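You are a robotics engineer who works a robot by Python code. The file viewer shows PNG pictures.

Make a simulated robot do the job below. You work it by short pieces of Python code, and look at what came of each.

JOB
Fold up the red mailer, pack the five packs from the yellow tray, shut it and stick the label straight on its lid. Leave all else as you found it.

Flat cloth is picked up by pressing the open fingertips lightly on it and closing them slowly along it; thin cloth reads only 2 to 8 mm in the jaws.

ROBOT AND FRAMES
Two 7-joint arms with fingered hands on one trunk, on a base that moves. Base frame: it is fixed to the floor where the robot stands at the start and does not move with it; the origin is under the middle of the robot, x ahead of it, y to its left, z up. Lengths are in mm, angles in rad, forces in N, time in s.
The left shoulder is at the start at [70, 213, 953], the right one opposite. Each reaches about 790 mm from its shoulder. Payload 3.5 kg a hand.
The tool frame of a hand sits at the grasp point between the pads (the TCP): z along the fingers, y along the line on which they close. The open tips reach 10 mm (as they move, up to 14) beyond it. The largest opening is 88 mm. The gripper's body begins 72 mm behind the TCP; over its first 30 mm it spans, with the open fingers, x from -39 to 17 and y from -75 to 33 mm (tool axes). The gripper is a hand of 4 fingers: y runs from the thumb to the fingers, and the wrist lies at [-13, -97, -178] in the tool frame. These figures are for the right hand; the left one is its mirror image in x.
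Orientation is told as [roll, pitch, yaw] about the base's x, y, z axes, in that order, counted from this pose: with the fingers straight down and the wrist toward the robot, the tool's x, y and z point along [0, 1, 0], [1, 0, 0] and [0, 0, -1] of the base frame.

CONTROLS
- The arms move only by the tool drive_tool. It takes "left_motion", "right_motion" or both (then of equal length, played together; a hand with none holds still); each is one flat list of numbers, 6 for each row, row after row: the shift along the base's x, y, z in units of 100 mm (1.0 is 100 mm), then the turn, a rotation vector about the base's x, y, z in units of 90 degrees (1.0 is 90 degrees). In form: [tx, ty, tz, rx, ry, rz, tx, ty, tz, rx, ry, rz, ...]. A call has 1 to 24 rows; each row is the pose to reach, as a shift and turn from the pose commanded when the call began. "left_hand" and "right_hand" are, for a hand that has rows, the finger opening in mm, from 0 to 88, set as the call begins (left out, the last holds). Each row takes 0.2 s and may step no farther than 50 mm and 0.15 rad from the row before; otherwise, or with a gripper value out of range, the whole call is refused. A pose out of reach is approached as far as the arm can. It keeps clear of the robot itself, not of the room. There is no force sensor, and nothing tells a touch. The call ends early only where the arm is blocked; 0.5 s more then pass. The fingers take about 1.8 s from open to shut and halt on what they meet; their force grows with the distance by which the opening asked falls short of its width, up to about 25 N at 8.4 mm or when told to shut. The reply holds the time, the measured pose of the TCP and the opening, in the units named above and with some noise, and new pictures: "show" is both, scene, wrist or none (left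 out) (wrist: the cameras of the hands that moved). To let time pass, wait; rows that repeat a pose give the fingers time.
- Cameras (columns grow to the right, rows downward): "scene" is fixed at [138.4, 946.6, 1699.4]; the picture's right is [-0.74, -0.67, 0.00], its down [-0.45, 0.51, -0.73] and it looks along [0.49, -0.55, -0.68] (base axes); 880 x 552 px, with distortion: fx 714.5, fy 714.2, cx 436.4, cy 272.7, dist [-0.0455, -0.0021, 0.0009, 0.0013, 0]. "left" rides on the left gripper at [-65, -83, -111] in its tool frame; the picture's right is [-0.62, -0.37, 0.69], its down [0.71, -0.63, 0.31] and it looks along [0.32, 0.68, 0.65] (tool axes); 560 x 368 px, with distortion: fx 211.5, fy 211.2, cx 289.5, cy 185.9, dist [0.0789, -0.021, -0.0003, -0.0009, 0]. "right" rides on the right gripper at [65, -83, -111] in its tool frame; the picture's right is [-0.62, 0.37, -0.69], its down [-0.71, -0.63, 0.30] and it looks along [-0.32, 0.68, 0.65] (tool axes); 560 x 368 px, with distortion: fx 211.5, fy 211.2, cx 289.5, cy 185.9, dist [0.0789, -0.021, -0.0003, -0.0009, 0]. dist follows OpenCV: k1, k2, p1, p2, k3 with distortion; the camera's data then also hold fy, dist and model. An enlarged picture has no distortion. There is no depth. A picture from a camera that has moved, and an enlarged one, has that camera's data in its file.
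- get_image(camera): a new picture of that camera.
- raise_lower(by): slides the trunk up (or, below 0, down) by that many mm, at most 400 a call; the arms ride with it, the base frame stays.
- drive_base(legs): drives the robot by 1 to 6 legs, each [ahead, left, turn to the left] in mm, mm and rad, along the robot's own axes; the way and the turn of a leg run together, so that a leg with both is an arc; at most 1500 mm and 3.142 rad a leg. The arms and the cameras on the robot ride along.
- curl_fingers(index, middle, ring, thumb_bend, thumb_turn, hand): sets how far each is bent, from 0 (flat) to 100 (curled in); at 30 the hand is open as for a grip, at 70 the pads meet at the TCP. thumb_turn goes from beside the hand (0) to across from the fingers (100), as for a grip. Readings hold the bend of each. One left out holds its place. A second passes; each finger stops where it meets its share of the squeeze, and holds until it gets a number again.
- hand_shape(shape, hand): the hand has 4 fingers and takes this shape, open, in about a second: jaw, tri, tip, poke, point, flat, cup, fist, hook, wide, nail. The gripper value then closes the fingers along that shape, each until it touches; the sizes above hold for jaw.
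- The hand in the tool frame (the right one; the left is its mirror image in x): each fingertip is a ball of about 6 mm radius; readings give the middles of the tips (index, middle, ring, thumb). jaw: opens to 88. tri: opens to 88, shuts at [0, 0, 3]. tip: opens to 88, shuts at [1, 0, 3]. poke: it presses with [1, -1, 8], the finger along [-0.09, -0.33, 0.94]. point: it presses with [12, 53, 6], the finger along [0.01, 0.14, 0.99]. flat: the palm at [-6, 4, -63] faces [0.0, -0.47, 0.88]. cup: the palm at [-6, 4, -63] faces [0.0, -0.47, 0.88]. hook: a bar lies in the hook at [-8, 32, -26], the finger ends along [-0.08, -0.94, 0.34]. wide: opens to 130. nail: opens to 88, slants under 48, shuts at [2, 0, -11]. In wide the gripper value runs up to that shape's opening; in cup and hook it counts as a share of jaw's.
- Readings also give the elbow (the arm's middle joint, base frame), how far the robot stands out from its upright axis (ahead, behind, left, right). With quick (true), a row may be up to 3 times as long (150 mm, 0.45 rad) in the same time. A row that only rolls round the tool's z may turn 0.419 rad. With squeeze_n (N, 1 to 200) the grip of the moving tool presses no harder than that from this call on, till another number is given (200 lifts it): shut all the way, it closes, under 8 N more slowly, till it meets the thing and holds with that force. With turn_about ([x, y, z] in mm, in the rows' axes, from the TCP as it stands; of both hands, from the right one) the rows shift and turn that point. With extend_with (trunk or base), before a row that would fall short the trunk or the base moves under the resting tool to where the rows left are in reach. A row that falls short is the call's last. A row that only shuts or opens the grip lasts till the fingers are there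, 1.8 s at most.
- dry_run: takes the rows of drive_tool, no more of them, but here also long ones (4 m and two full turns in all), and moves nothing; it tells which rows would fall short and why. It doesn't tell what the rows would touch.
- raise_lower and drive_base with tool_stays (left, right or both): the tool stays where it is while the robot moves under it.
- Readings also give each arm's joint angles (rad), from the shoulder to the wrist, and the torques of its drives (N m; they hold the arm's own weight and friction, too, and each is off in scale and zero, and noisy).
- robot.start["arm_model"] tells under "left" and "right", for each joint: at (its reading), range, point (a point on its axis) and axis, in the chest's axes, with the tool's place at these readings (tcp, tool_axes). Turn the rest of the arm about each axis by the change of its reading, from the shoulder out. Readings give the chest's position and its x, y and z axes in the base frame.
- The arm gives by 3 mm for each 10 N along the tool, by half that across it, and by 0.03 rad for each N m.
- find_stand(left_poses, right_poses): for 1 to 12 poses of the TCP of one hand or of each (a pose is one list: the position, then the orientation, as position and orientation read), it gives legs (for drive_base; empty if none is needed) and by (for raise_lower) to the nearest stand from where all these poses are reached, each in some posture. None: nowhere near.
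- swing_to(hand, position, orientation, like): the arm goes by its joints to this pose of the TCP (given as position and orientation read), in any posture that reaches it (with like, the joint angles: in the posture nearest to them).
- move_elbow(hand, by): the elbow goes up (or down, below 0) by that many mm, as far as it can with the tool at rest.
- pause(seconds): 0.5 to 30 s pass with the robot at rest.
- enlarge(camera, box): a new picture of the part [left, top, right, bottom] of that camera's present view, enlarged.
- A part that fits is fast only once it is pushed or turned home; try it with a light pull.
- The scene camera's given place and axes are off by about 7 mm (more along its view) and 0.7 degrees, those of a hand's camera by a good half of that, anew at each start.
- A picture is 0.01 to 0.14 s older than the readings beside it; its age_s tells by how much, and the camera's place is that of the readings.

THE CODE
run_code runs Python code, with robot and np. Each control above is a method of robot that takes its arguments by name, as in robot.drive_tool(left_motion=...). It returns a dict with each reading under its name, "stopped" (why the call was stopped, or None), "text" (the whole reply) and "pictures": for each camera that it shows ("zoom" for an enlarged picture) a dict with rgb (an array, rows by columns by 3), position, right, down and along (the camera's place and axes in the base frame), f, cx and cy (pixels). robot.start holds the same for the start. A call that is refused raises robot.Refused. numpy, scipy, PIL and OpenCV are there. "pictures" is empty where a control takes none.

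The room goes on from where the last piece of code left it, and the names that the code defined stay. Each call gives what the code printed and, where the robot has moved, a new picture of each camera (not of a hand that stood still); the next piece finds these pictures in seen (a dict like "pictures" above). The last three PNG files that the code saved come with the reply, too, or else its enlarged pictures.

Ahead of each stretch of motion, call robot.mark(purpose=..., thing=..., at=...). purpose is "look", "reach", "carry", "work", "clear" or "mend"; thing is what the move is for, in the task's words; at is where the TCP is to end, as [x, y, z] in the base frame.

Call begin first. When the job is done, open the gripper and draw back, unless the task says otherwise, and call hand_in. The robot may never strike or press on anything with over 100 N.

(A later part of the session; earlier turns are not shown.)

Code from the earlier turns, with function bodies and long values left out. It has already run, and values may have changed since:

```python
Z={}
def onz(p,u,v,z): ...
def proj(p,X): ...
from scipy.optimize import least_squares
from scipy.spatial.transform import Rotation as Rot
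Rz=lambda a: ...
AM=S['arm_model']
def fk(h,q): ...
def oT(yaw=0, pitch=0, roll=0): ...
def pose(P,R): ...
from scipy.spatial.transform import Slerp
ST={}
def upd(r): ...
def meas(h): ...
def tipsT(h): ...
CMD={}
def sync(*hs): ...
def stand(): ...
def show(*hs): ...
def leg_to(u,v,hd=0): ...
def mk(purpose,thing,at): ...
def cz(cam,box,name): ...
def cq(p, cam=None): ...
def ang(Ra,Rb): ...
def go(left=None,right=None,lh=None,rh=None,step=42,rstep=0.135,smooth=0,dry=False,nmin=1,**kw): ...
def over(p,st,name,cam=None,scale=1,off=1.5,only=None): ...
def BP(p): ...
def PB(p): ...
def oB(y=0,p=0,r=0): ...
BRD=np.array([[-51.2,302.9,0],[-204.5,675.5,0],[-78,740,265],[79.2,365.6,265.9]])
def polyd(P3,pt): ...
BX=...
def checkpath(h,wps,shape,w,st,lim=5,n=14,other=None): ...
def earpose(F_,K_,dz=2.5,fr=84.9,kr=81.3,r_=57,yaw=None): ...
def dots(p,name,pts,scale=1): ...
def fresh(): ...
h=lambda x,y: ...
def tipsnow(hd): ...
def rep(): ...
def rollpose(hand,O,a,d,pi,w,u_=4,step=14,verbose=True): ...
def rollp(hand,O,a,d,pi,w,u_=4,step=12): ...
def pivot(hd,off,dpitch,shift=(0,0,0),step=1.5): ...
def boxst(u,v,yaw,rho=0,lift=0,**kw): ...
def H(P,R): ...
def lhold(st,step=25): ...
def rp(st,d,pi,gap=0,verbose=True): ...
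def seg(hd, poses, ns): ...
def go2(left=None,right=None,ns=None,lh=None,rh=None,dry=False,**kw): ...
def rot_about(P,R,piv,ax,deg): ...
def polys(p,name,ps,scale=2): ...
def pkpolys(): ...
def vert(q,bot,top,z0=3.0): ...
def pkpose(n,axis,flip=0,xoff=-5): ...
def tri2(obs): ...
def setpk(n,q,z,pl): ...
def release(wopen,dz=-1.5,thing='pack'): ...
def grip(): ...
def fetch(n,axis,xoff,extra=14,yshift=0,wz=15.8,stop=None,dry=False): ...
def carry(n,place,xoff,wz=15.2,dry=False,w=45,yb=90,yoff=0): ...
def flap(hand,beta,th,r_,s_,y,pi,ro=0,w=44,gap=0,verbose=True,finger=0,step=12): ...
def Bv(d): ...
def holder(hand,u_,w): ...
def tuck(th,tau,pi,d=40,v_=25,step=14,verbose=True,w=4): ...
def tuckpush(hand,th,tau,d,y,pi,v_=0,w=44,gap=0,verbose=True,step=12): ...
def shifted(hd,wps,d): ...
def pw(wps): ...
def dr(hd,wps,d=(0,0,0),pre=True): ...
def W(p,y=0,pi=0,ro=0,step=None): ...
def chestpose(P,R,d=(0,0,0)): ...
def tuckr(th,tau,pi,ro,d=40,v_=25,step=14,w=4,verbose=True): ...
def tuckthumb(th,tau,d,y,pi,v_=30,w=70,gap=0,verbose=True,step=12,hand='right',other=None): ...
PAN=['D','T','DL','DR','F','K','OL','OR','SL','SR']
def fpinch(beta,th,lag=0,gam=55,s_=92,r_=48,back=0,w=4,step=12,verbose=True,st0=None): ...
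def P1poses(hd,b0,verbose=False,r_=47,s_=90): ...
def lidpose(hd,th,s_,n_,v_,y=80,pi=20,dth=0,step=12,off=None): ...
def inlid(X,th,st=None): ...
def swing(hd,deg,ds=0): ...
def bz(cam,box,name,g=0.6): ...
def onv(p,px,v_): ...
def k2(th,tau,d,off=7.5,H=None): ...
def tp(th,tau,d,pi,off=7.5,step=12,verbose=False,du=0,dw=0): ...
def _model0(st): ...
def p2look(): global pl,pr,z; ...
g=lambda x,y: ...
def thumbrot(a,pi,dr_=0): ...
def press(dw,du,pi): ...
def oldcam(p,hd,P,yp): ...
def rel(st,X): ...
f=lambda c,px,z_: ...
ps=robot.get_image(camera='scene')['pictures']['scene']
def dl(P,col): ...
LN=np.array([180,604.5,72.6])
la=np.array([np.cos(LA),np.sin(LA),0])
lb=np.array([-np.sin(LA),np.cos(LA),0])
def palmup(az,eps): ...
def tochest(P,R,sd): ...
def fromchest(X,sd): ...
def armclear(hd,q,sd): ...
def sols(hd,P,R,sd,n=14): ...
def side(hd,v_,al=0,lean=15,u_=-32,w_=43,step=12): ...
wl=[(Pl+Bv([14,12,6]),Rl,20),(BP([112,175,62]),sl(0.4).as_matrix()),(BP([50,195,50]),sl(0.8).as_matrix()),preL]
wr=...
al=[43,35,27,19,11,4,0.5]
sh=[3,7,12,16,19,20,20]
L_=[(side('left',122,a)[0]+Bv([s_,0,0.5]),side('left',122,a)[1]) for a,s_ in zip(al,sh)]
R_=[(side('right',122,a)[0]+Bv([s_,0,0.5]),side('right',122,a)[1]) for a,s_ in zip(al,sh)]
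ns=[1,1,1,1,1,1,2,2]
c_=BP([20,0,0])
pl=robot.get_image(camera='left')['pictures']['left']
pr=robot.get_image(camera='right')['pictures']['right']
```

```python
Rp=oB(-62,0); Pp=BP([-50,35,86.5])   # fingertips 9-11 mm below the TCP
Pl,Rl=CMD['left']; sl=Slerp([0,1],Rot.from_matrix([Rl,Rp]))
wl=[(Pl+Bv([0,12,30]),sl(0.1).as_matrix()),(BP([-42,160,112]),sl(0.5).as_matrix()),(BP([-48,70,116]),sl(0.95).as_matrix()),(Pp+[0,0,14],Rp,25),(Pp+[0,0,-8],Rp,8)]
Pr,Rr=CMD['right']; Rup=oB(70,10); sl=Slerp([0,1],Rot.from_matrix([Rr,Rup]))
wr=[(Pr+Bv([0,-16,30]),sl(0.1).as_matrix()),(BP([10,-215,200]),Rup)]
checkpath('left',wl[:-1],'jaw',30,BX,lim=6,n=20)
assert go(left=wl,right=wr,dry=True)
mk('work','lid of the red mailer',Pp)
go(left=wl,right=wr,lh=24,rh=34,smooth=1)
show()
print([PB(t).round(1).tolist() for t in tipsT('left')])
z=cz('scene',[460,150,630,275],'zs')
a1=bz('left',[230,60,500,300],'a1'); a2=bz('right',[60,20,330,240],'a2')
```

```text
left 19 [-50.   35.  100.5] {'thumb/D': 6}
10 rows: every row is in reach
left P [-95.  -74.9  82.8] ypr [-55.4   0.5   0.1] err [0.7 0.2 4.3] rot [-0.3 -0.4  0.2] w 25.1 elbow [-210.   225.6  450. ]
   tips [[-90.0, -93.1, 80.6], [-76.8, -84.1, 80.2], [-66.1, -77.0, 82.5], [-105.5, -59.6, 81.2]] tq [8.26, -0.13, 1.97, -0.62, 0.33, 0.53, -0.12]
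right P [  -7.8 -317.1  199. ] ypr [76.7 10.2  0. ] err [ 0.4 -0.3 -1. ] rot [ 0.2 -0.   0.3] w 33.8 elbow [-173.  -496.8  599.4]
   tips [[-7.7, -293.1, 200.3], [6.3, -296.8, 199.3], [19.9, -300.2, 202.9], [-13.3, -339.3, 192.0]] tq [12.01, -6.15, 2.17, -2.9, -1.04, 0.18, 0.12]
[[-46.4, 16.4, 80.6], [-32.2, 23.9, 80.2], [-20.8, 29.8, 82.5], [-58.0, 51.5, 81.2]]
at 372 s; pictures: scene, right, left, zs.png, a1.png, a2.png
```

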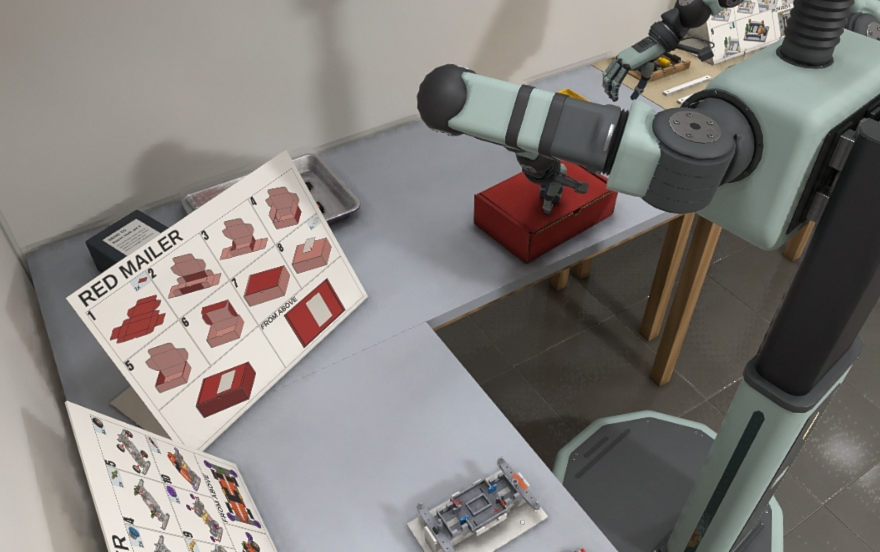

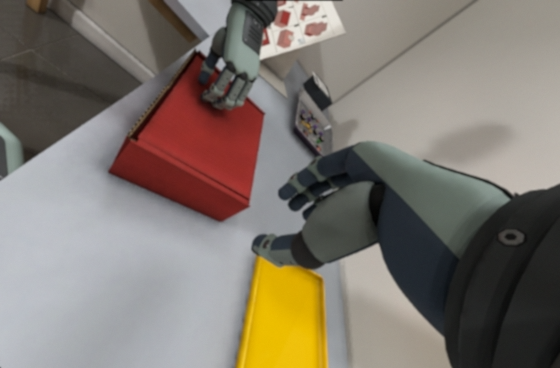

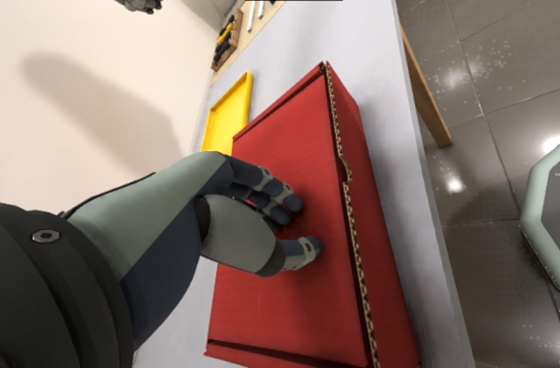

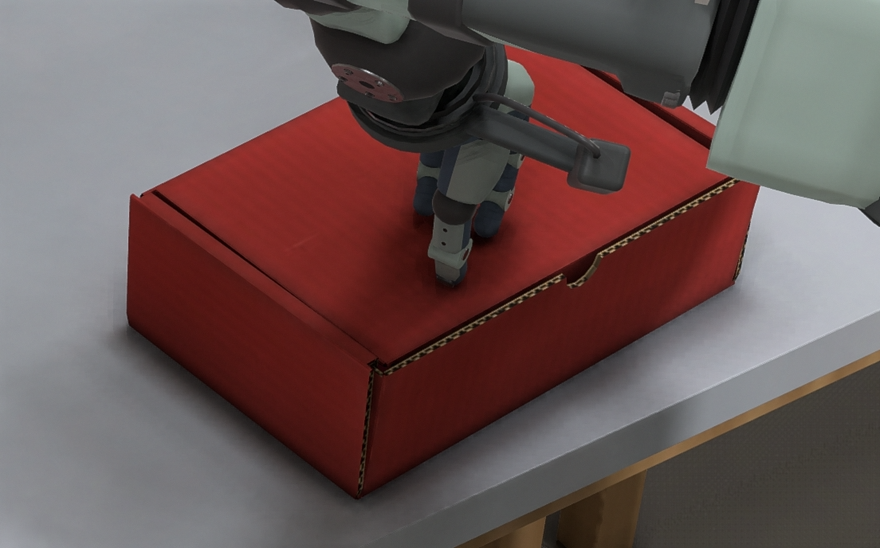

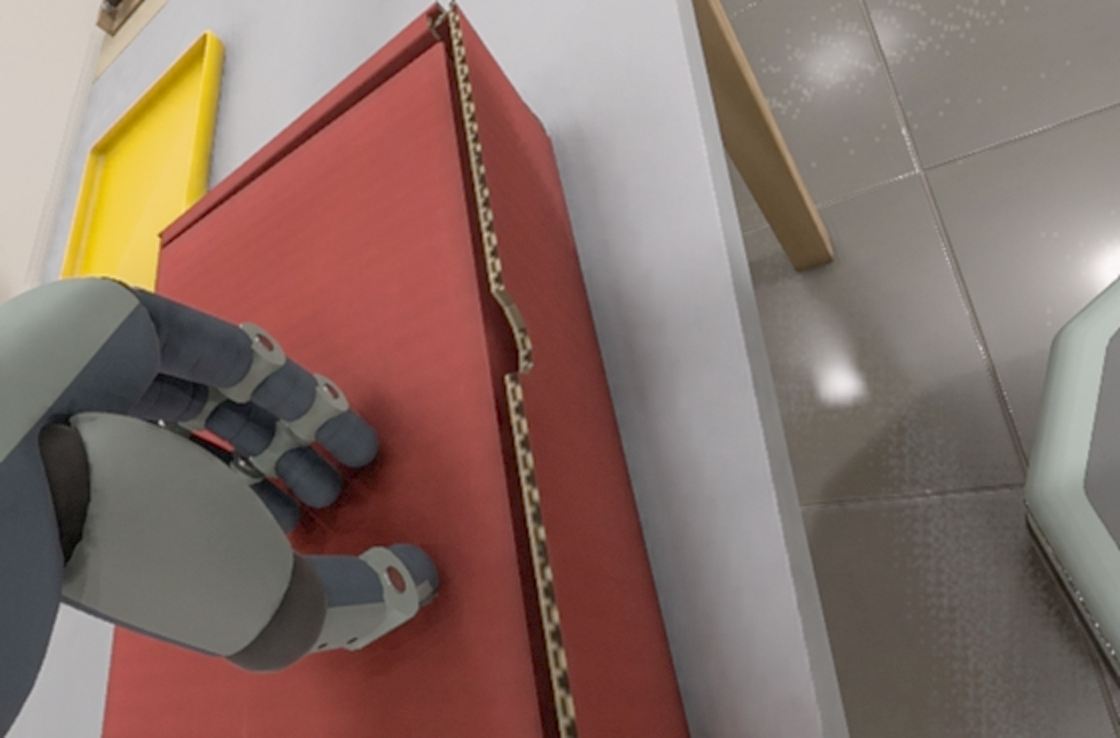

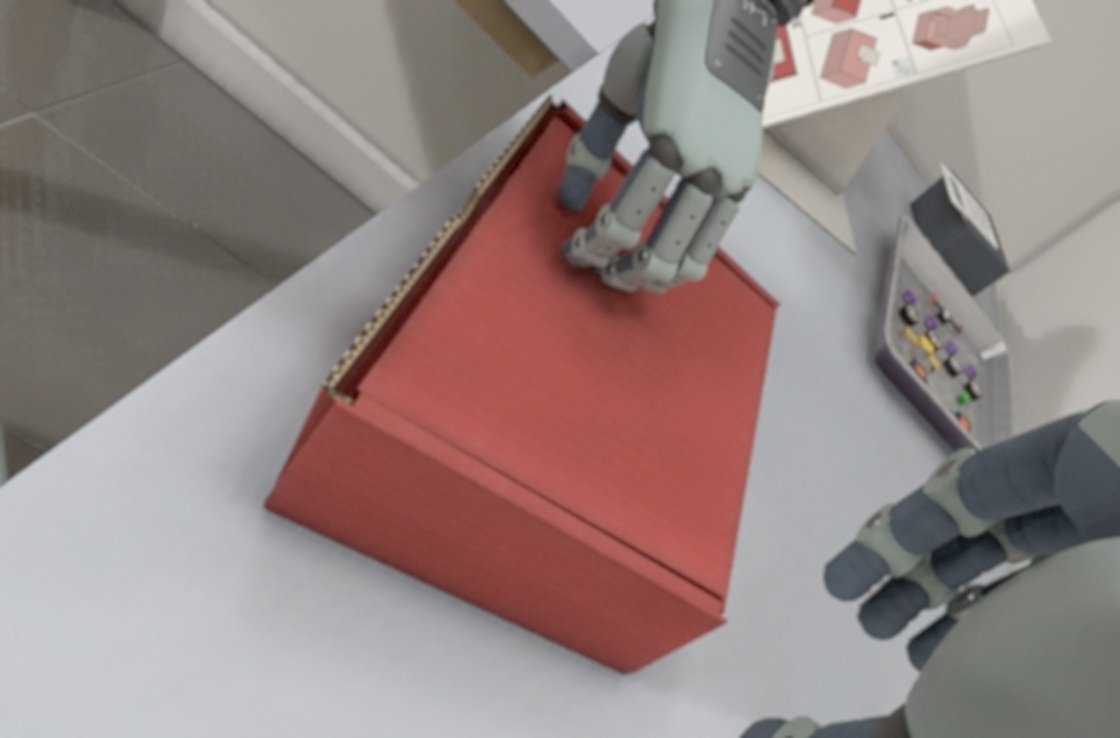

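```python
qs=cq(ps)
for n,px,z_ in [('board2 bottom right',(235,465),0),('board2 bottom',(276,551),0),('board2 top right',(66,401),265),('chassis plate',(408,522),2),('chassis plate',(548,517),2),('chassis top',(500,460),60)]:
    print(n,onz(qs,*px,z_).round(0))
def family(hd,P,R,sd,q0,n=9):
    Pc,Rc=tochest(P,R,sd); lo,hi=np.array(AM[hd]['range']).T; out=[]
    for j3 in np.linspace(-0.2,1.4,n):
        q=np.array(q0,float); q[2]=j3
        def f(x):
            qq=np.r_[x[:2],j3,x[2:]]; p,r,_=fk(hd,qq); return np.r_[(p-Pc)/10,Rot.from_matrix(r@Rc.T).as_rotvec()*20]
        s_=least_squares(f,np.delete(q,2),max_nfev=60); qq=np.r_[s_.x[:2],j3,s_.x[2:]]
        if np.linalg.norm(s_.fun)<0.1:
            c,E_,W_=armclear(hd,qq,sd); print('  ',qq.round(2),'margin',np.minimum(qq-lo,hi-qq).min().round(2),'board',round(c),'elbow',E_.round(0),'wrist',W_.round(0)); out.append(qq)
    return out
q0=[1.64,0.61,0.66,1.03,0.57,-0.13,2.57]
for sd in [(-375,85,88,437),(-375,85,88,485)]:
    print(sd); family('right',LN+12*la,palmup(62,28),sd,q0,5)
sd=(-460,-30,5,485); print('place'); o=family('right',BP([-47,0,100]),palmup(6.4+39,38),sd,q0,5)
print(ST['right_joint angles'],stand())
```

```text
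board2 bottom right [-260.  635.    0.]
board2 bottom [-416.  634.    0.]
board2 top right [-261.  784.  265.]
chassis plate [-474.  462.    2.]
chassis plate [-570.  293.    2.]
chassis top [-489.  321.   60.]
(-375, 85, 88, 437)
   [ 1.9  0.6 -0.2  1.3 -0.1 -0.1  3. ] margin -0.01 board 25 elbow [ 19. 378. 479.] wrist [128. 517. 242.]
   [ 1.9  0.8  0.2  1.3  0.2 -0.1  2.7] margin 0.33 board 29 elbow [ 60. 342. 468.] wrist [128. 517. 242.]
   [ 1.7  1.   0.6  1.2  0.5 -0.   2.4] margin 0.59 board 29 elbow [ 83. 315. 443.] wrist [128. 517. 242.]
   [1.6 1.1 1.  1.2 0.7 0.1 2.2] margin 0.78 board 26 elbow [ 94. 297. 418.] wrist [128. 517. 242.]
   [1.3 1.1 1.4 1.2 0.8 0.2 2.1] margin 0.68 board 19 elbow [ 98. 285. 394.] wrist [128. 517. 242.]
(-375, 85, 88, 485)
   [ 1.7  0.6 -0.2  1.1 -0.2 -0.1  3.1] margin -0.11 board 24 elbow [ 10. 388. 479.] wrist [128. 517. 242.]
   [ 1.7  0.8  0.2  1.1  0.1 -0.1  2.8] margin 0.24 board 29 elbow [ 47. 358. 477.] wrist [128. 517. 242.]
   [ 1.6  0.9  0.6  1.1  0.4 -0.   2.5] margin 0.53 board 29 elbow [ 70. 332. 460.] wrist [128. 517. 242.]
   [1.4 1.  1.  1.1 0.5 0.  2.2] margin 0.76 board 27 elbow [ 81. 312. 438.] wrist [128. 517. 242.]
   [1.2 1.  1.4 1.  0.7 0.1 2. ] margin 0.8 board 23 elbow [ 85. 297. 417.] wrist [128. 517. 242.]
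place
   [ 2.  -0.6 -0.2  2.2 -0.5  0.5  2.7] margin -0.15 board 493 elbow [-143.  -65.  558.] wrist [-154. -158.  286.]
   [3.4 3.8 0.2 2.1 4.  1.  3. ] margin -2.49 board 460 elbow [-308.  -67.  251.] wrist [-154. -158.  286.]
   [1.8 0.4 0.6 2.2 0.5 0.5 2.4] margin 0.27 board 493 elbow [ -89. -310.  522.] wrist [-154. -158.  286.]
   [1.5 0.6 1.  2.2 0.9 0.6 2.3] margin 0.29 board 493 elbow [-111. -370.  456.] wrist [-154. -158.  286.]
   [1.2 0.7 1.4 2.2 1.2 0.6 2.2] margin 0.3 board 493 elbow [-139. -393.  397.] wrist [-154. -158.  286.]
[2.396, 0.569, -0.204, 1.943, -0.611, -0.38, -1.496] [-490.7 -165.6    9.6 1216.1]
at 372 s; pictures: none, as the robot has not moved
```

```python
def fam2(hd,P,R,sd,q0,j3s=(0.2,0.6,1.0,1.4)):
    Pc,Rc=tochest(P,R,sd); lo,hi=np.array(AM[hd]['range']).T; out=[]
    for j3 in j3s:
        def f(x):
            qq=np.r_[x[:2],j3,x[2:]]; p,r,_=fk(hd,qq); return np.r_[(p-Pc)/10,Rot.from_matrix(r@Rc.T).as_rotvec()*20]
        s_=least_squares(f,np.delete(np.array(q0,float),2),max_nfev=60); qq=np.r_[s_.x[:2],j3,s_.x[2:]]
        if np.linalg.norm(s_.fun)<0.1: out.append((qq,np.minimum(qq-lo,hi-qq).min(),armclear(hd,qq,sd)[0]))
    return out
for sd in [(-375,85,88,437),(-320,28,90,437)]:
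  print(sd)
  for az in(62,72,82,92):
    print(az,[ (e,[int(c) for q,m,c in fam2('right',LN+13*la,palmup(az,e),sd,q0)],round(float(fam2('right',LN+13*la,palmup(az,e),sd,q0,(0.6,))[0][0][3]),2)) for e in(10,20,30)])
```

```text
(-375, 85, 88, 437)
62 [(10, [-4, -2, -8, -13], 1.4), (20, [13, 13, 11, 4], 1.33), (30, [33, 33, 29, 22], 1.19)]
72 [(10, [9, 5, 1, 0], 1.37), (20, [24, 23, 18, 12], 1.31), (30, [41, 40, 34, 28], 1.18)]
82 [(10, [18, 17, 16, 15], 1.3), (20, [35, 31, 26, 22], 1.26), (30, [50, 46, 40, 34], 1.14)]
92 [(10, [28, 30, 30, 30], 1.2), (20, [42, 39, 36, 33], 1.17), (30, [55, 52, 47, 38], 1.08)]
(-320, 28, 90, 437)
62 [(10, [-3, 1, 0, -3], 1.34), (20, [14, 17, 17, 11], 1.25), (30, [34, 35, 33, 27], 1.1)]
72 [(10, [12, 13, 12, 12], 1.33), (20, [26, 28, 25, 20], 1.26), (30, [43, 44, 39, 34], 1.11)]
82 [(10, [25, 28, 29, 30], 1.29), (20, [40, 39, 36, 33], 1.23), (30, [53, 51, 46, 41], 1.09)]
92 [(10, [38, 43, 45, 46], 1.21), (20, [49, 49, 47, 45], 1.16), (30, [59, 58, 54, 46], 1.04)]
at 372 s; pictures: none, as the robot has not moved
```

```python
sd0=stand(); sd0=(sd0[0],sd0[1],sd0[2],sd0[3]-779.3); sd1=(-335,15,90,sd0[3])
Ptl=fromchest([410,110,225-sd0[3]],sd0); Rtl=oT(sd0[2]-55,0)
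wl=[(CMD['left'][0]+[0,0,40],CMD['left'][1],25),(Ptl,Rtl)]
assert go(left=wl,dry=True)
mk('clear','lid of the red mailer',Ptl)
go(left=wl,smooth=1)
z=cz('scene',[460,150,630,275],'zs'); a1=bz('left',[240,90,480,300],'a1')
AZ,EPS=75,25
Pf=np.array([115,495,340.]); Rf=palmup(AZ,EPS+10)
Pc,Rc=tochest(Pf,Rf,sd1); Ptr=fromchest(Pc,sd0); Rtr=Rz(np.radians(sd0[2]))@Rc
print(Pc.round(0),Ptr.round(0))
for q_,m_,c_ in fam2('right',Pf,Rf,sd1,[2.2,0.6,0.6,1.6,0.4,0,2.4]): print(q_.round(2),round(m_,2),round(c_),armclear('right',q_,sd1)[1].round(0))
lg=leg_to(*sd1[:3]); print(lg)
for t in np.linspace(0,1,7):
    th_=lg[2]*t+1e-9; V=np.array([[np.sin(th_),-(1-np.cos(th_))],[1-np.cos(th_),np.sin(th_)]])/th_
    d=Rz(np.radians(sd0[2]))[:2,:2]@V@(np.array(lg[:2])*t); sd=(sd0[0]+d[0],sd0[1]+d[1],sd0[2]+np.degrees(th_),sd0[3])
    print(np.round(sd,0),'leg',round(np.hypot(sd[0]+120,sd[1]-286)),'R',fromchest(Pc,sd).round(0),'L',fromchest([410,110,225-sd0[3]],sd).round(0),'column',fromchest([-95,0,0],sd)[:2].round(0))
```

```text
5 rows: every row is in reach
[ 480. -450.  -97.] [  58. -529.  340.]
[ 2.9  0.9  0.2  1.8  1.  -0.4  2.5] 0.09 208 [ 99. 161. 618.]
[ 2.7  1.1  0.6  1.8  1.3 -0.2  2.4] 0.13 208 [129. 171. 568.]
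[ 2.4  1.2  1.   1.7  1.5 -0.1  2.3] -0.08 208 [140. 183. 533.]
[ 2.2  1.2  1.4  1.7  1.7 -0.   2.3] -0.22 204 [144. 195. 506.]
[259.18636632954394, -2.651589704806675, 1.4024393866971725]
[-491. -166.   10.  437.] leg 584 R [  58. -529.  340.] L [-105.   12.  225.] column [-584. -182.]
[-449. -154.   23.  437.] leg 549 R [ 169. -380.  340.] L [-115.  108.  225.] column [-537. -191.]
[-412. -133.   36.  437.] leg 510 R [ 242. -210.  340.] L [-147.  199.  225.] column [-488. -189.]
[-380. -104.   50.  437.] leg 468 R [274. -27. 340.] L [-199.  280.  225.] column [-441. -176.]
[-356.  -68.   63.  437.] leg 425 R [262. 158. 340.] L [-269.  347.  225.] column [-398. -153.]
[-340.  -28.   77.  437.] leg 383 R [208. 335. 340.] L [-353.  397.  225.] column [-362. -120.]
[-335.   15.   90.  437.] leg 346 R [115. 495. 340.] L [-445.  425.  225.] column [-335.  -80.]
at 374 s; pictures: scene, left, zs.png, a1.png
```

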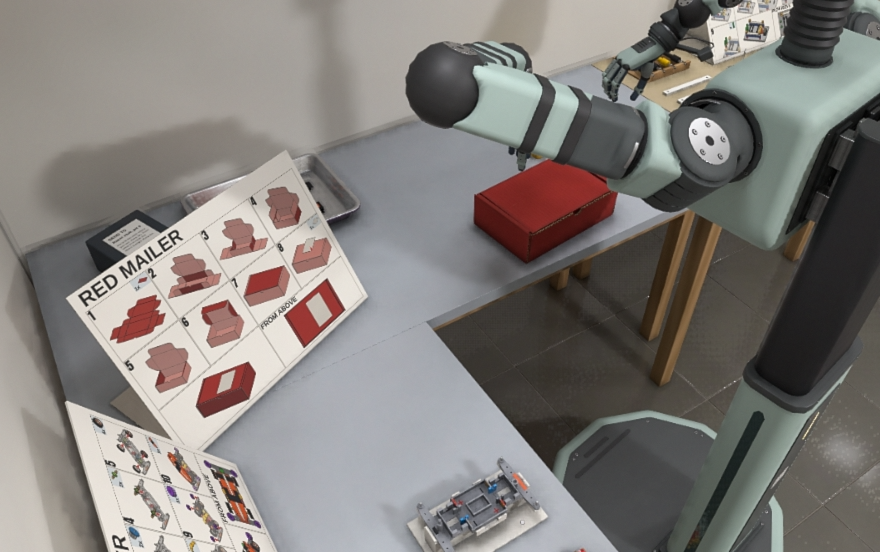

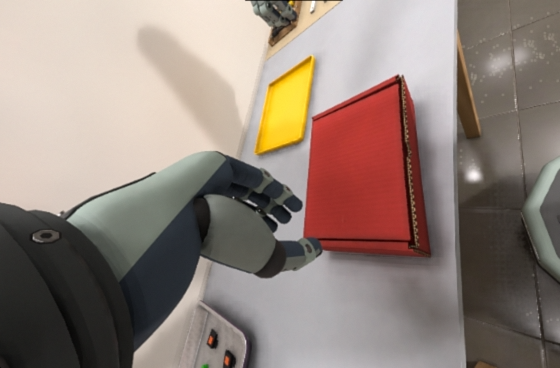

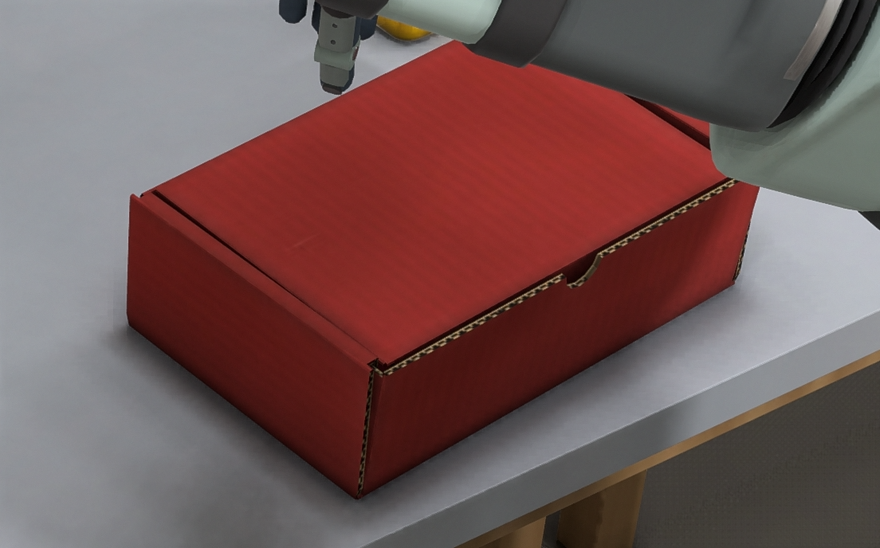

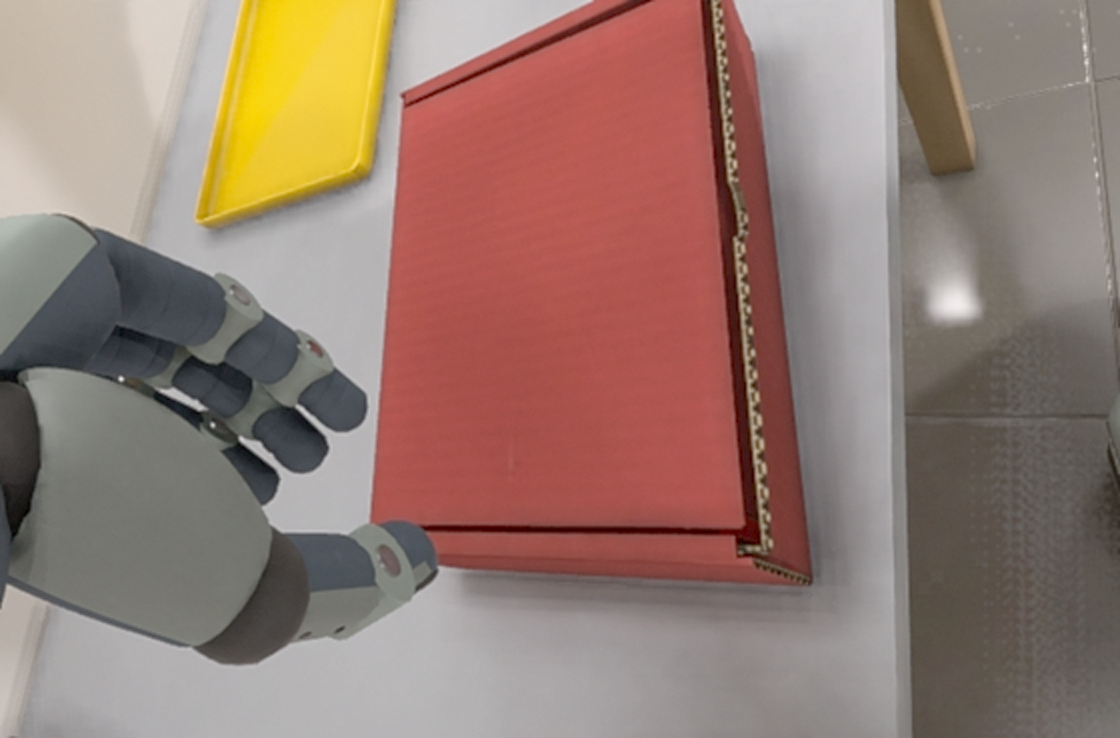

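```python
for Pf,e in [((160,505,270),25),((165,520,240),25),((150,500,290),20)]:
    Pf=np.array(Pf,float); Rf=palmup(AZ,e); print(Pf,e)
    for q_,m_,c_ in fam2('right',Pf,Rf,sd1,[2.2,0.6,0.6,1.6,0.4,0,2.4]): print('  ',q_.round(2),round(m_,2),round(c_),armclear('right',q_,sd1)[1].round(0))
for q_,m_,c_ in fam2('right',LN+13*la,palmup(AZ,EPS),sd1,q0): print('pick',q_.round(2),round(m_,2),round(c_),armclear('right',q_,sd1)[1].round(0))
```

```text
[160. 505. 270.] 25
   [2.8 1.2 0.2 1.8 1.  0.  2.3] 0.14 125 [152. 143. 534.]
   [2.6 1.4 0.6 1.8 1.2 0.1 2.2] 0.29 125 [163. 144. 492.]
   [2.3 1.4 1.  1.8 1.3 0.1 2.2] 0.19 125 [166. 146. 471.]
   [1.9 1.4 1.4 1.8 1.3 0.2 2.1] 0.12 125 [167. 149. 457.]
[165. 520. 240.] 25
   [2.7 1.1 0.2 1.8 0.8 0.  2.3] 0.3 100 [146. 164. 535.]
   [2.5 1.3 0.6 1.7 1.  0.1 2.2] 0.43 100 [160. 158. 492.]
   [2.1 1.4 1.  1.7 1.1 0.2 2.1] 0.32 100 [163. 157. 468.]
   [1.8 1.4 1.4 1.7 1.2 0.2 2.1] 0.24 100 [164. 158. 451.]
[150. 500. 290.] 20
   [3.  1.3 0.2 1.9 1.1 0.1 2.3] -0.0 130 [162. 124. 513.]
   [2.7 1.4 0.6 1.9 1.2 0.2 2.2] 0.24 130 [168. 128. 477.]
   [2.4 1.5 1.  1.9 1.3 0.2 2.2] 0.17 130 [170. 131. 463.]
   [2.  1.5 1.4 1.9 1.3 0.2 2.2] 0.13 130 [170. 133. 454.]
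pick [ 1.7  0.7  0.2  1.1  0.1 -0.2  2.6] 0.4 31 [ 72. 307. 448.]
pick [ 1.6  0.9  0.6  1.1  0.3 -0.1  2.3] 0.7 31 [ 94. 286. 430.]
pick [ 1.5  1.   1.   1.   0.6 -0.1  2.1] 0.92 26 [106. 270. 407.]
pick [1.3 1.  1.4 1.  0.7 0.1 1.9] 0.77 21 [110. 260. 384.]
at 374 s; pictures: none, as the robot has not moved
```

```python
for sdx in [(-335,15,90),(-300,-8,90),(-270,-25,90),(-270,-25,97),(-300,-8,97)]:
    sdx=(*sdx,sd0[3]); print(sdx,round(np.hypot(sdx[0]+120,sdx[1]-286)),[(round(q_[3],2),round(c_)) for q_,m_,c_ in fam2('right',LN+13*la,palmup(AZ,EPS),sdx,q0)],[round(c_) for q_,m_,c_ in fam2('right',LN-3*la,palmup(AZ,EPS),sdx,q0)])
```

```text
(-335, 15, 90, np.float64(436.79999999999995)) 346 [(np.float64(1.09), 31), (np.float64(1.06), 31), (np.float64(1.02), 26), (np.float64(0.98), 21)] [22, 23, 21, 15]
(-300, -8, 90, np.float64(436.79999999999995)) 345 [(np.float64(1.07), 34), (np.float64(1.04), 34), (np.float64(1.0), 31), (np.float64(0.96), 26)] [24, 26, 25, 19]
(-270, -25, 90, np.float64(436.79999999999995)) 345 [(np.float64(1.06), 36), (np.float64(1.02), 37), (np.float64(0.98), 35), (np.float64(0.93), 30)] [26, 29, 29, 24]
(-270, -25, 97, np.float64(436.79999999999995)) 345 [(np.float64(1.18), 41), (np.float64(1.16), 43), (np.float64(1.13), 41), (np.float64(1.09), 37)] [31, 33, 33, 30]
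(-300, -8, 97, np.float64(436.79999999999995)) 345 [(np.float64(1.19), 39), (np.float64(1.16), 40), (np.float64(1.13), 36), (np.float64(1.1), 32)] [29, 30, 29, 25]
at 374 s; pictures: none, as the robot has not moved
```

```python
sd1=(-290,-14,97,sd0[3]); Pf=np.array([145,490,250.]); Rf=palmup(AZ,EPS)
Pc,Rc=tochest(Pf,Rf,sd1); Ptr=fromchest(Pc,sd0); Rtr=Rz(np.radians(sd0[2]))@Rc
print(Pc.round(0),Ptr.round(0))
F_=fam2('right',Pf,Rf,sd1,[2.2,0.6,0.6,1.6,0.4,0,2.4],(0.2,0.45,0.7))
for q_,m_,c_ in F_: print(q_.round(2),round(m_,2),round(c_),armclear('right',q_,sd1)[1].round(0))
lg=leg_to(*sd1[:3]); print(lg)
def sweep(sd0,lg,pts,n=9):
    for t in np.linspace(0,1,n):
        th_=lg[2]*t+1e-9; V=np.array([[np.sin(th_),-(1-np.cos(th_))],[1-np.cos(th_),np.sin(th_)]])/th_
        d=Rz(np.radians(sd0[2]))[:2,:2]@V@(np.array(lg[:2])*t); sd=(sd0[0]+d[0],sd0[1]+d[1],sd0[2]+np.degrees(th_),sd0[3])
        print(np.round(sd[:3],0),'leg',round(np.hypot(sd[0]+120,sd[1]-286)),[(fromchest(p,sd).round(0).tolist(),round(polyd(BRD,fromchest(p,sd)))) for p in pts],'column',fromchest([-115,0,0],sd)[:2].round(0))
sweep(sd0,lg,[Pc,[410,110,225-sd0[3]]])
```

```text
[ 447. -493. -187.] [  33. -577.  250.]
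[3.  1.4 0.2 2.  1.2 0.2 2.4] -0.03 101 [199. 149. 476.]
[2.8 1.5 0.5 2.  1.3 0.2 2.4] 0.16 101 [200. 150. 460.]
[2.6 1.5 0.7 2.  1.3 0.3 2.4] 0.13 101 [200. 151. 454.]
[266.56574051492913, -77.7165453330102, 1.5246124343367755]
[-491. -166.   10.] leg 584 [([33.0, -577.0, 250.0], 916), ([-105.0, 12.0, 225.0], 354)] column [-604. -185.]
[-456. -166.   21.] leg 563 [([136.0, -471.0, 250.0], 823), ([-111.0, 81.0, 225.0], 296)] column [-564. -207.]
[-422. -160.   31.] leg 539 [([217.0, -347.0, 250.0], 719), ([-130.0, 147.0, 225.0], 252)] column [-520. -220.]
[-389. -148.   42.] leg 511 [([273.0, -211.0, 250.0], 606), ([-161.0, 210.0, 225.0], 233)] column [-474. -226.]
[-360. -130.   53.] leg 480 [([303.0, -66.0, 250.0], 486), ([-203.0, 265.0, 225.0], 244)] column [-429. -222.]
[-334. -107.   64.] leg 447 [([304.0, 82.0, 250.0], 362), ([-255.0, 310.0, 225.0], 271)] column [-384. -210.]
[-314.  -79.   75.] leg 413 [([277.0, 227.0, 250.0], 242), ([-315.0, 346.0, 225.0], 308)] column [-343. -190.]
[-299.  -48.   86.] leg 378 [([224.0, 365.0, 250.0], 145), ([-381.0, 369.0, 225.0], 353)] column [-307. -162.]
[-290.  -14.   97.] leg 345 [([145.0, 490.0, 250.0], 110), ([-449.0, 380.0, 225.0], 405)] column [-276. -128.]
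at 374 s; pictures: none, as the robot has not moved
```

```python
Pf=np.array([165,515,230.]); Pc,Rc=tochest(Pf,Rf,sd1); Ptr=fromchest(Pc,sd0); Rtr=Rz(np.radians(sd0[2]))@Rc
ql=fam2('right',Pf,Rf,sd1,[2.4,1.2,0.6,1.8,1.0,0,2.4],(0.45,))[0][0]; print(ql.round(2),Ptr.round(0))
ps_=pose(Ptr,Rtr)
mk('reach','label',LN+13*la)
r=upd(robot.swing_to(hand='right',position=[float(x) for x in ps_[:3]],orientation=[float(x) for x in ps_[3:]],like=[float(x) for x in ql]))
print(r['t'],ST['right_joint angles']); sync('right'); print(meas('right')[0].round(1),np.degrees(ang(meas('right')[1],Rtr)),stand())
```

```text
[2.6 1.4 0.5 1.8 1.1 0.2 2.3] [  59. -596.  230.]
378.6 [2.674, 1.44, 0.445, 1.848, 1.141, 0.215, 2.272]
[  59.6 -596.5  229.7] 0.2843942286180786 [-490.7 -165.6    9.6 1215.7]
at 379 s; pictures: scene, right
```

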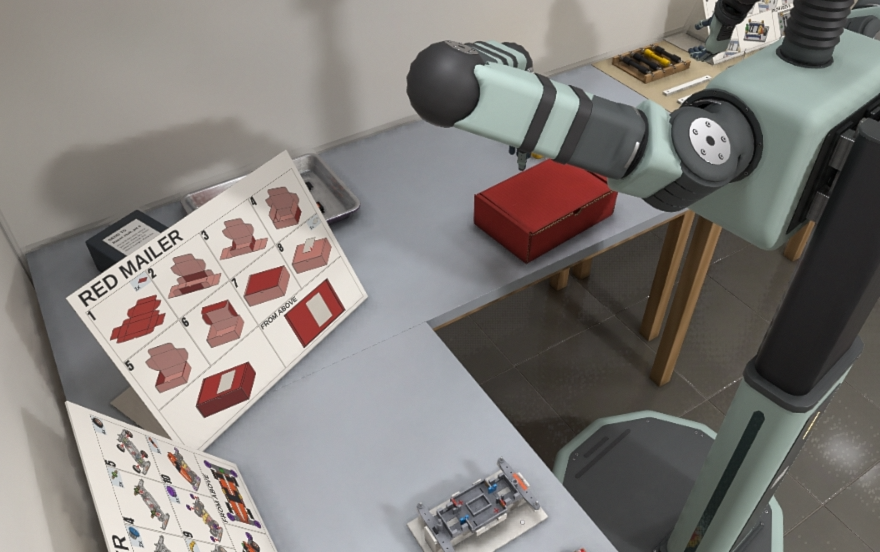

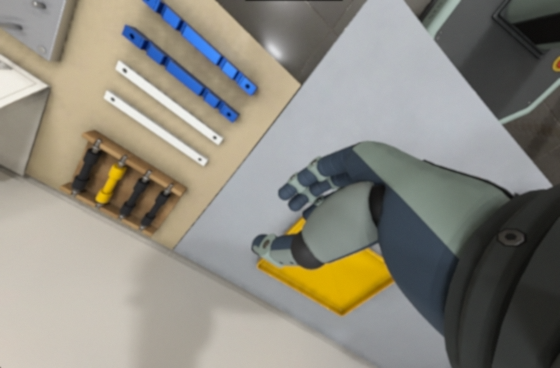

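```python
lg=leg_to(*sd1[:3])
r=upd(robot.drive_base(legs=[lg])); print(r['t'],r['stopped'],stand()); sync(); show()
pr=robot.get_image(camera='right')['pictures']['right']; pr['cam']='right'
LC=[LN+38*lb,LN-38*lb,LN-38*lb+118*la,LN+38*lb+118*la]
uv=proj(cq(pr),np.array(LC)); print(uv.round(0))
c_=uv.mean(0); b1=bz('right',[c_[0]-70,c_[1]-46,c_[0]+70,c_[1]+46],'b1',g=0.8)
```

```text
382.5 None [-283.4  -16.4   96.3 1216.2]
left P [-443.1  373.8  224.6] ypr [41.5 -0.   0. ] err [0. 0. 0.] rot [0. 0. 0.] w 23.6 elbow [-736.   184.1  538.5]
   tips [[-426.0, 382.1, 220.8], [-435.0, 392.0, 221.8], [-444.5, 402.7, 224.1], [-456.7, 361.2, 222.2]] tq [8.27, -2.32, 5.24, -1.66, -0.58, 0.15, -0.04]
right P [170.6 505.5 228.6] ypr [-105.9  -65.    -0.3] err [0. 0. 0.] rot [0. 0. 0.] w 33.6 elbow [199.7 152.7 468.8]
   tips [[173.8, 497.1, 206.2], [160.2, 502.0, 206.4], [145.7, 502.5, 207.6], [174.2, 517.6, 248.9]] tq [7.77, -12.01, 6.0, -1.4, -0.55, 0.23, 0.11]
[[242. 216.]
 [249. 175.]
 [165. 156.]
 [167. 201.]]
at 383 s; pictures: scene, right, left, b1.png
```

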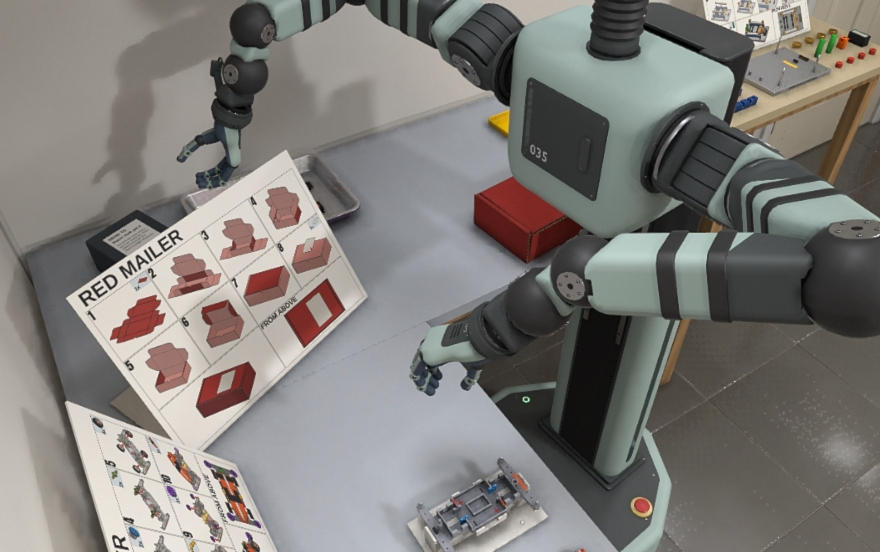

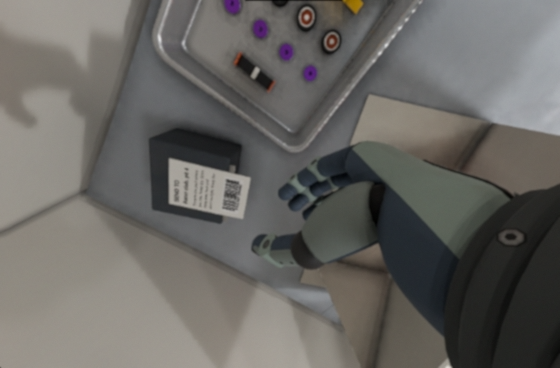

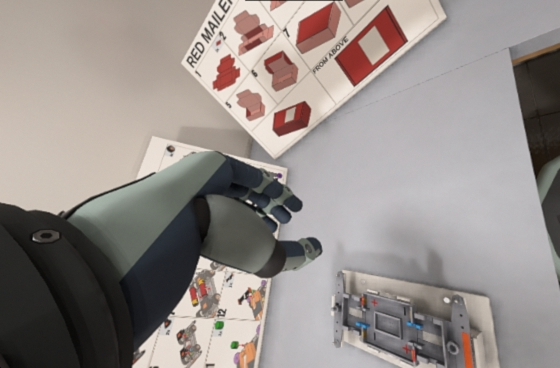

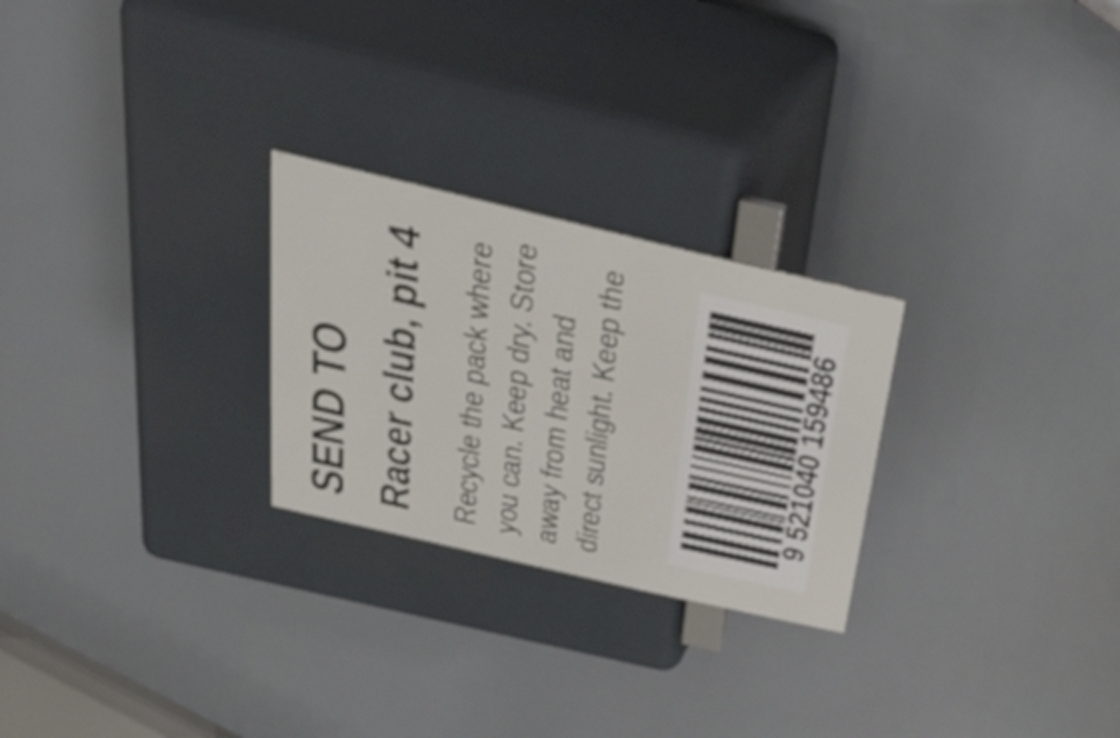

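```python
q1=cq(b1)
PXb={'FR':(273,150),'FL':(272,505),'NR':(905,300),'NL':(844,632),'lipR':(786,203),'lipL':(722,651),'lipRb':(739,198)}
zs_=Z['v2']; l2=Z['labL2']
print('FL',tri2([(b1,h(*PXb['FL'])),(zs_,(274,305)),(l2,h(372,327))]))
print('FR',tri2([(b1,h(*PXb['FR'])),(zs_,(482,178))]))
print('NR',tri2([(b1,h(*PXb['NR'])),(l2,h(701,371))]))
print('NL',tri2([(b1,h(*PXb['NL'])),(l2,h(566,648))]))
for z_ in(70,73,76):
    X={k:onz(q1,*h(*v),z_) for k,v in PXb.items()}
    a_=(X['FR']+X['FL']-X['NR']-X['NL'])/2; Ln=np.linalg.norm(a_); a_/=Ln; N_=(X['NR']+X['NL'])/2
    print(z_,'N',N_.round(1),'len',Ln.round(1),'wid',np.linalg.norm(X['NR']-X['NL']).round(1),np.linalg.norm(X['FR']-X['FL']).round(1),'yaw',np.degrees(np.arctan2(a_[1],a_[0])).round(1),'lip',((X['lipR']-N_)@a_).round(1),((X['lipL']-N_)@a_).round(1),((X['lipRb']-N_)@a_).round(1))
print(q1['position'].round(0))
bl=bz('left',[320,0,460,95],'v0',g=1)
```

```text
FL (array([270.6, 683.6,  76.1]), [2.1, 2.4, 2.7])
FR (array([297.1, 613.7,  78.5]), [1.4, 1.4])
NR (array([192.8, 568.6,  75.6]), [2.1, 2.1])
NL (array([164.2, 637.7,  76.6]), [2.1, 2.1])
70 N [176.5 609.3  70. ] len 116.6 wid 77.6 77.6 yaw 22.4 lip 24.0 24.3 32.5
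73 N [176.9 607.4  73. ] len 115.4 wid 76.8 76.8 yaw 22.4 lip 23.7 24.0 32.1
76 N [177.3 605.5  76. ] len 114.2 wid 75.9 76.0 yaw 22.4 lip 23.5 23.8 31.8
[211. 428. 357.]
at 383 s; pictures: v0.png
```

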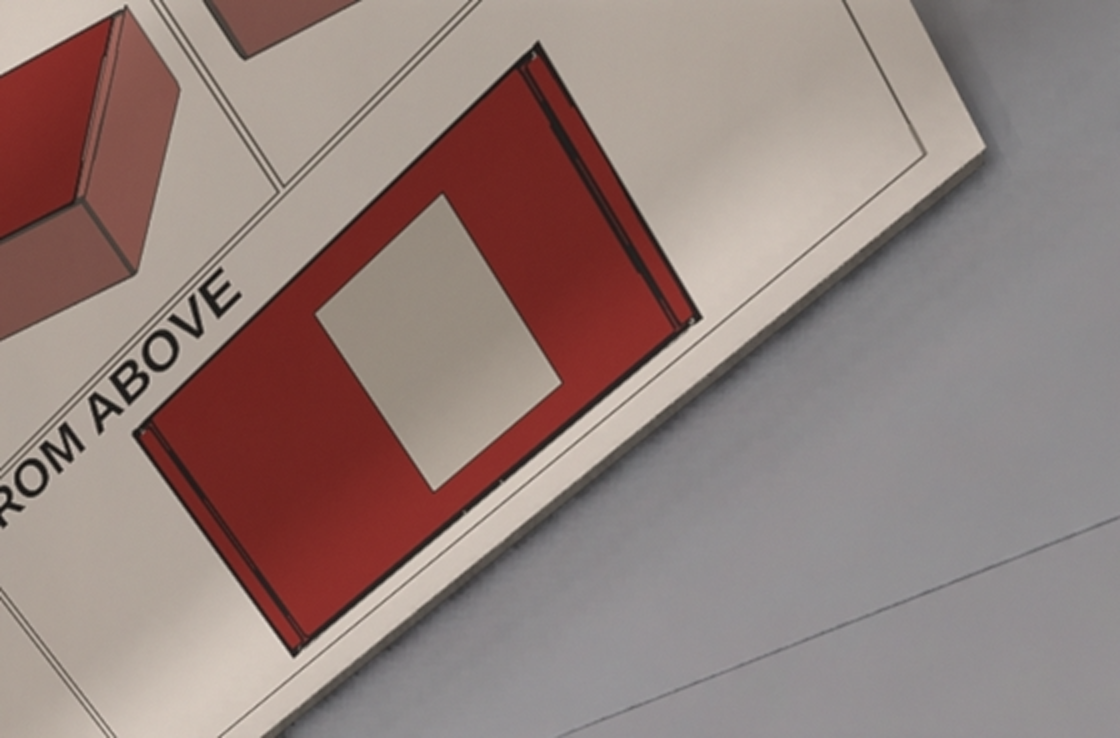

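```python
LN=np.array([177.3,605.5,76.]); LA=np.radians(22.4); la=np.array([np.cos(LA),np.sin(LA),0]); lb=np.array([-np.sin(LA),np.cos(LA),0])
sdn=stand(); sdn=(sdn[0],sdn[1],sdn[2],sdn[3]-779.3)
AZ,EPS=69,25; Rg=palmup(AZ,EPS)
pre=LN-14*la+[0,0,13]; via=LN-6*la-25*lb+[0,0,70]
for P in [via,pre,LN+11.5*la]:
    print(P.round(0),[(round(m_,2),round(c_)) for q_,m_,c_ in fam2('right',P,Rg,sdn,q0,(-0.2,0.2,0.6,1.0,1.4))])
go(right=[(via,Rg),(pre,Rg,25),(LN+11.5*la,Rg,12)],dry=True)
print(ST['right_joint angles'],ST['right_gripper_width'])
```

```text
[181. 580. 146.] [(np.float64(0.05), 47), (np.float64(0.36), 47), (np.float64(0.57), 47), (np.float64(0.62), 47), (np.float64(0.51), 47)]
[164. 600.  89.] [(np.float64(-0.11), 14), (np.float64(0.22), 19), (np.float64(0.48), 21), (np.float64(0.67), 22), (np.float64(0.66), 20)]
[188. 610.  76.] [(np.float64(-0.11), 25), (np.float64(0.23), 32), (np.float64(0.51), 34), (np.float64(0.72), 33), (np.float64(0.71), 29)]
8 rows: every row is in reach
[2.676, 1.44, 0.445, 1.85, 1.143, 0.216, 2.272] 33.6
at 383 s; pictures: scene
```

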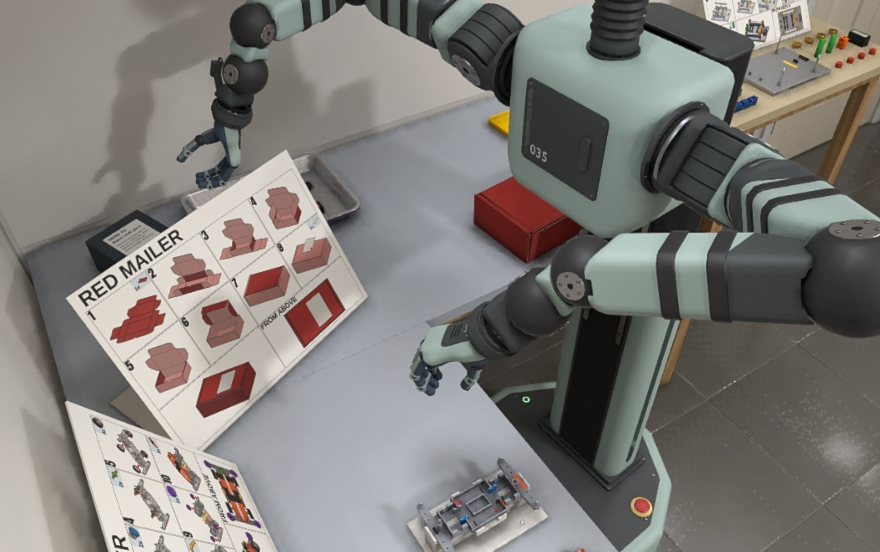

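```python
AZ=70; Rg=palmup(AZ,EPS)
mk('reach','label',LN+11.5*la)
go(right=[(via,Rg),(pre,Rg,25)],smooth=1)
show('right'); print(ST['right_joint angles'],armclear('right',np.array(ST['right_joint angles']),sdn)[0])
pr=robot.get_image(camera='right')['pictures']['right']; pr['cam']='right'
LC=[LN+38*lb,LN-38*lb,LN-38*lb+114*la,LN+38*lb+114*la]
uv=proj(cq(pr),np.array(LC)); print(uv.round(0))
b2=bz('right',[70,110,340,290],'b2',g=0.8)
z=cz('scene',[120,40,340,230],'zs')
```

```text
right P [164.3 601.6  91.3] ypr [-110.   -65.     0.3] err [-0.   1.4  2.3] rot [-0.  -0.1 -0.3] w 33.6 elbow [121.5 286.9 461.7]
   tips [[166.9, 592.9, 69.0], [153.8, 598.9, 69.1], [139.4, 600.6, 70.1], [168.8, 613.3, 111.6]] tq [14.1, -3.0, 3.67, -2.66, -0.28, 0.35, 0.07]
[1.827, 0.927, 0.541, 1.332, 0.499, 0.073, 2.524] 25.966001298176664
[[257. 239.]
 [267. 156.]
 [ 93. 125.]
 [116. 219.]]
at 385 s; pictures: scene, right, b2.png, zs.png
```

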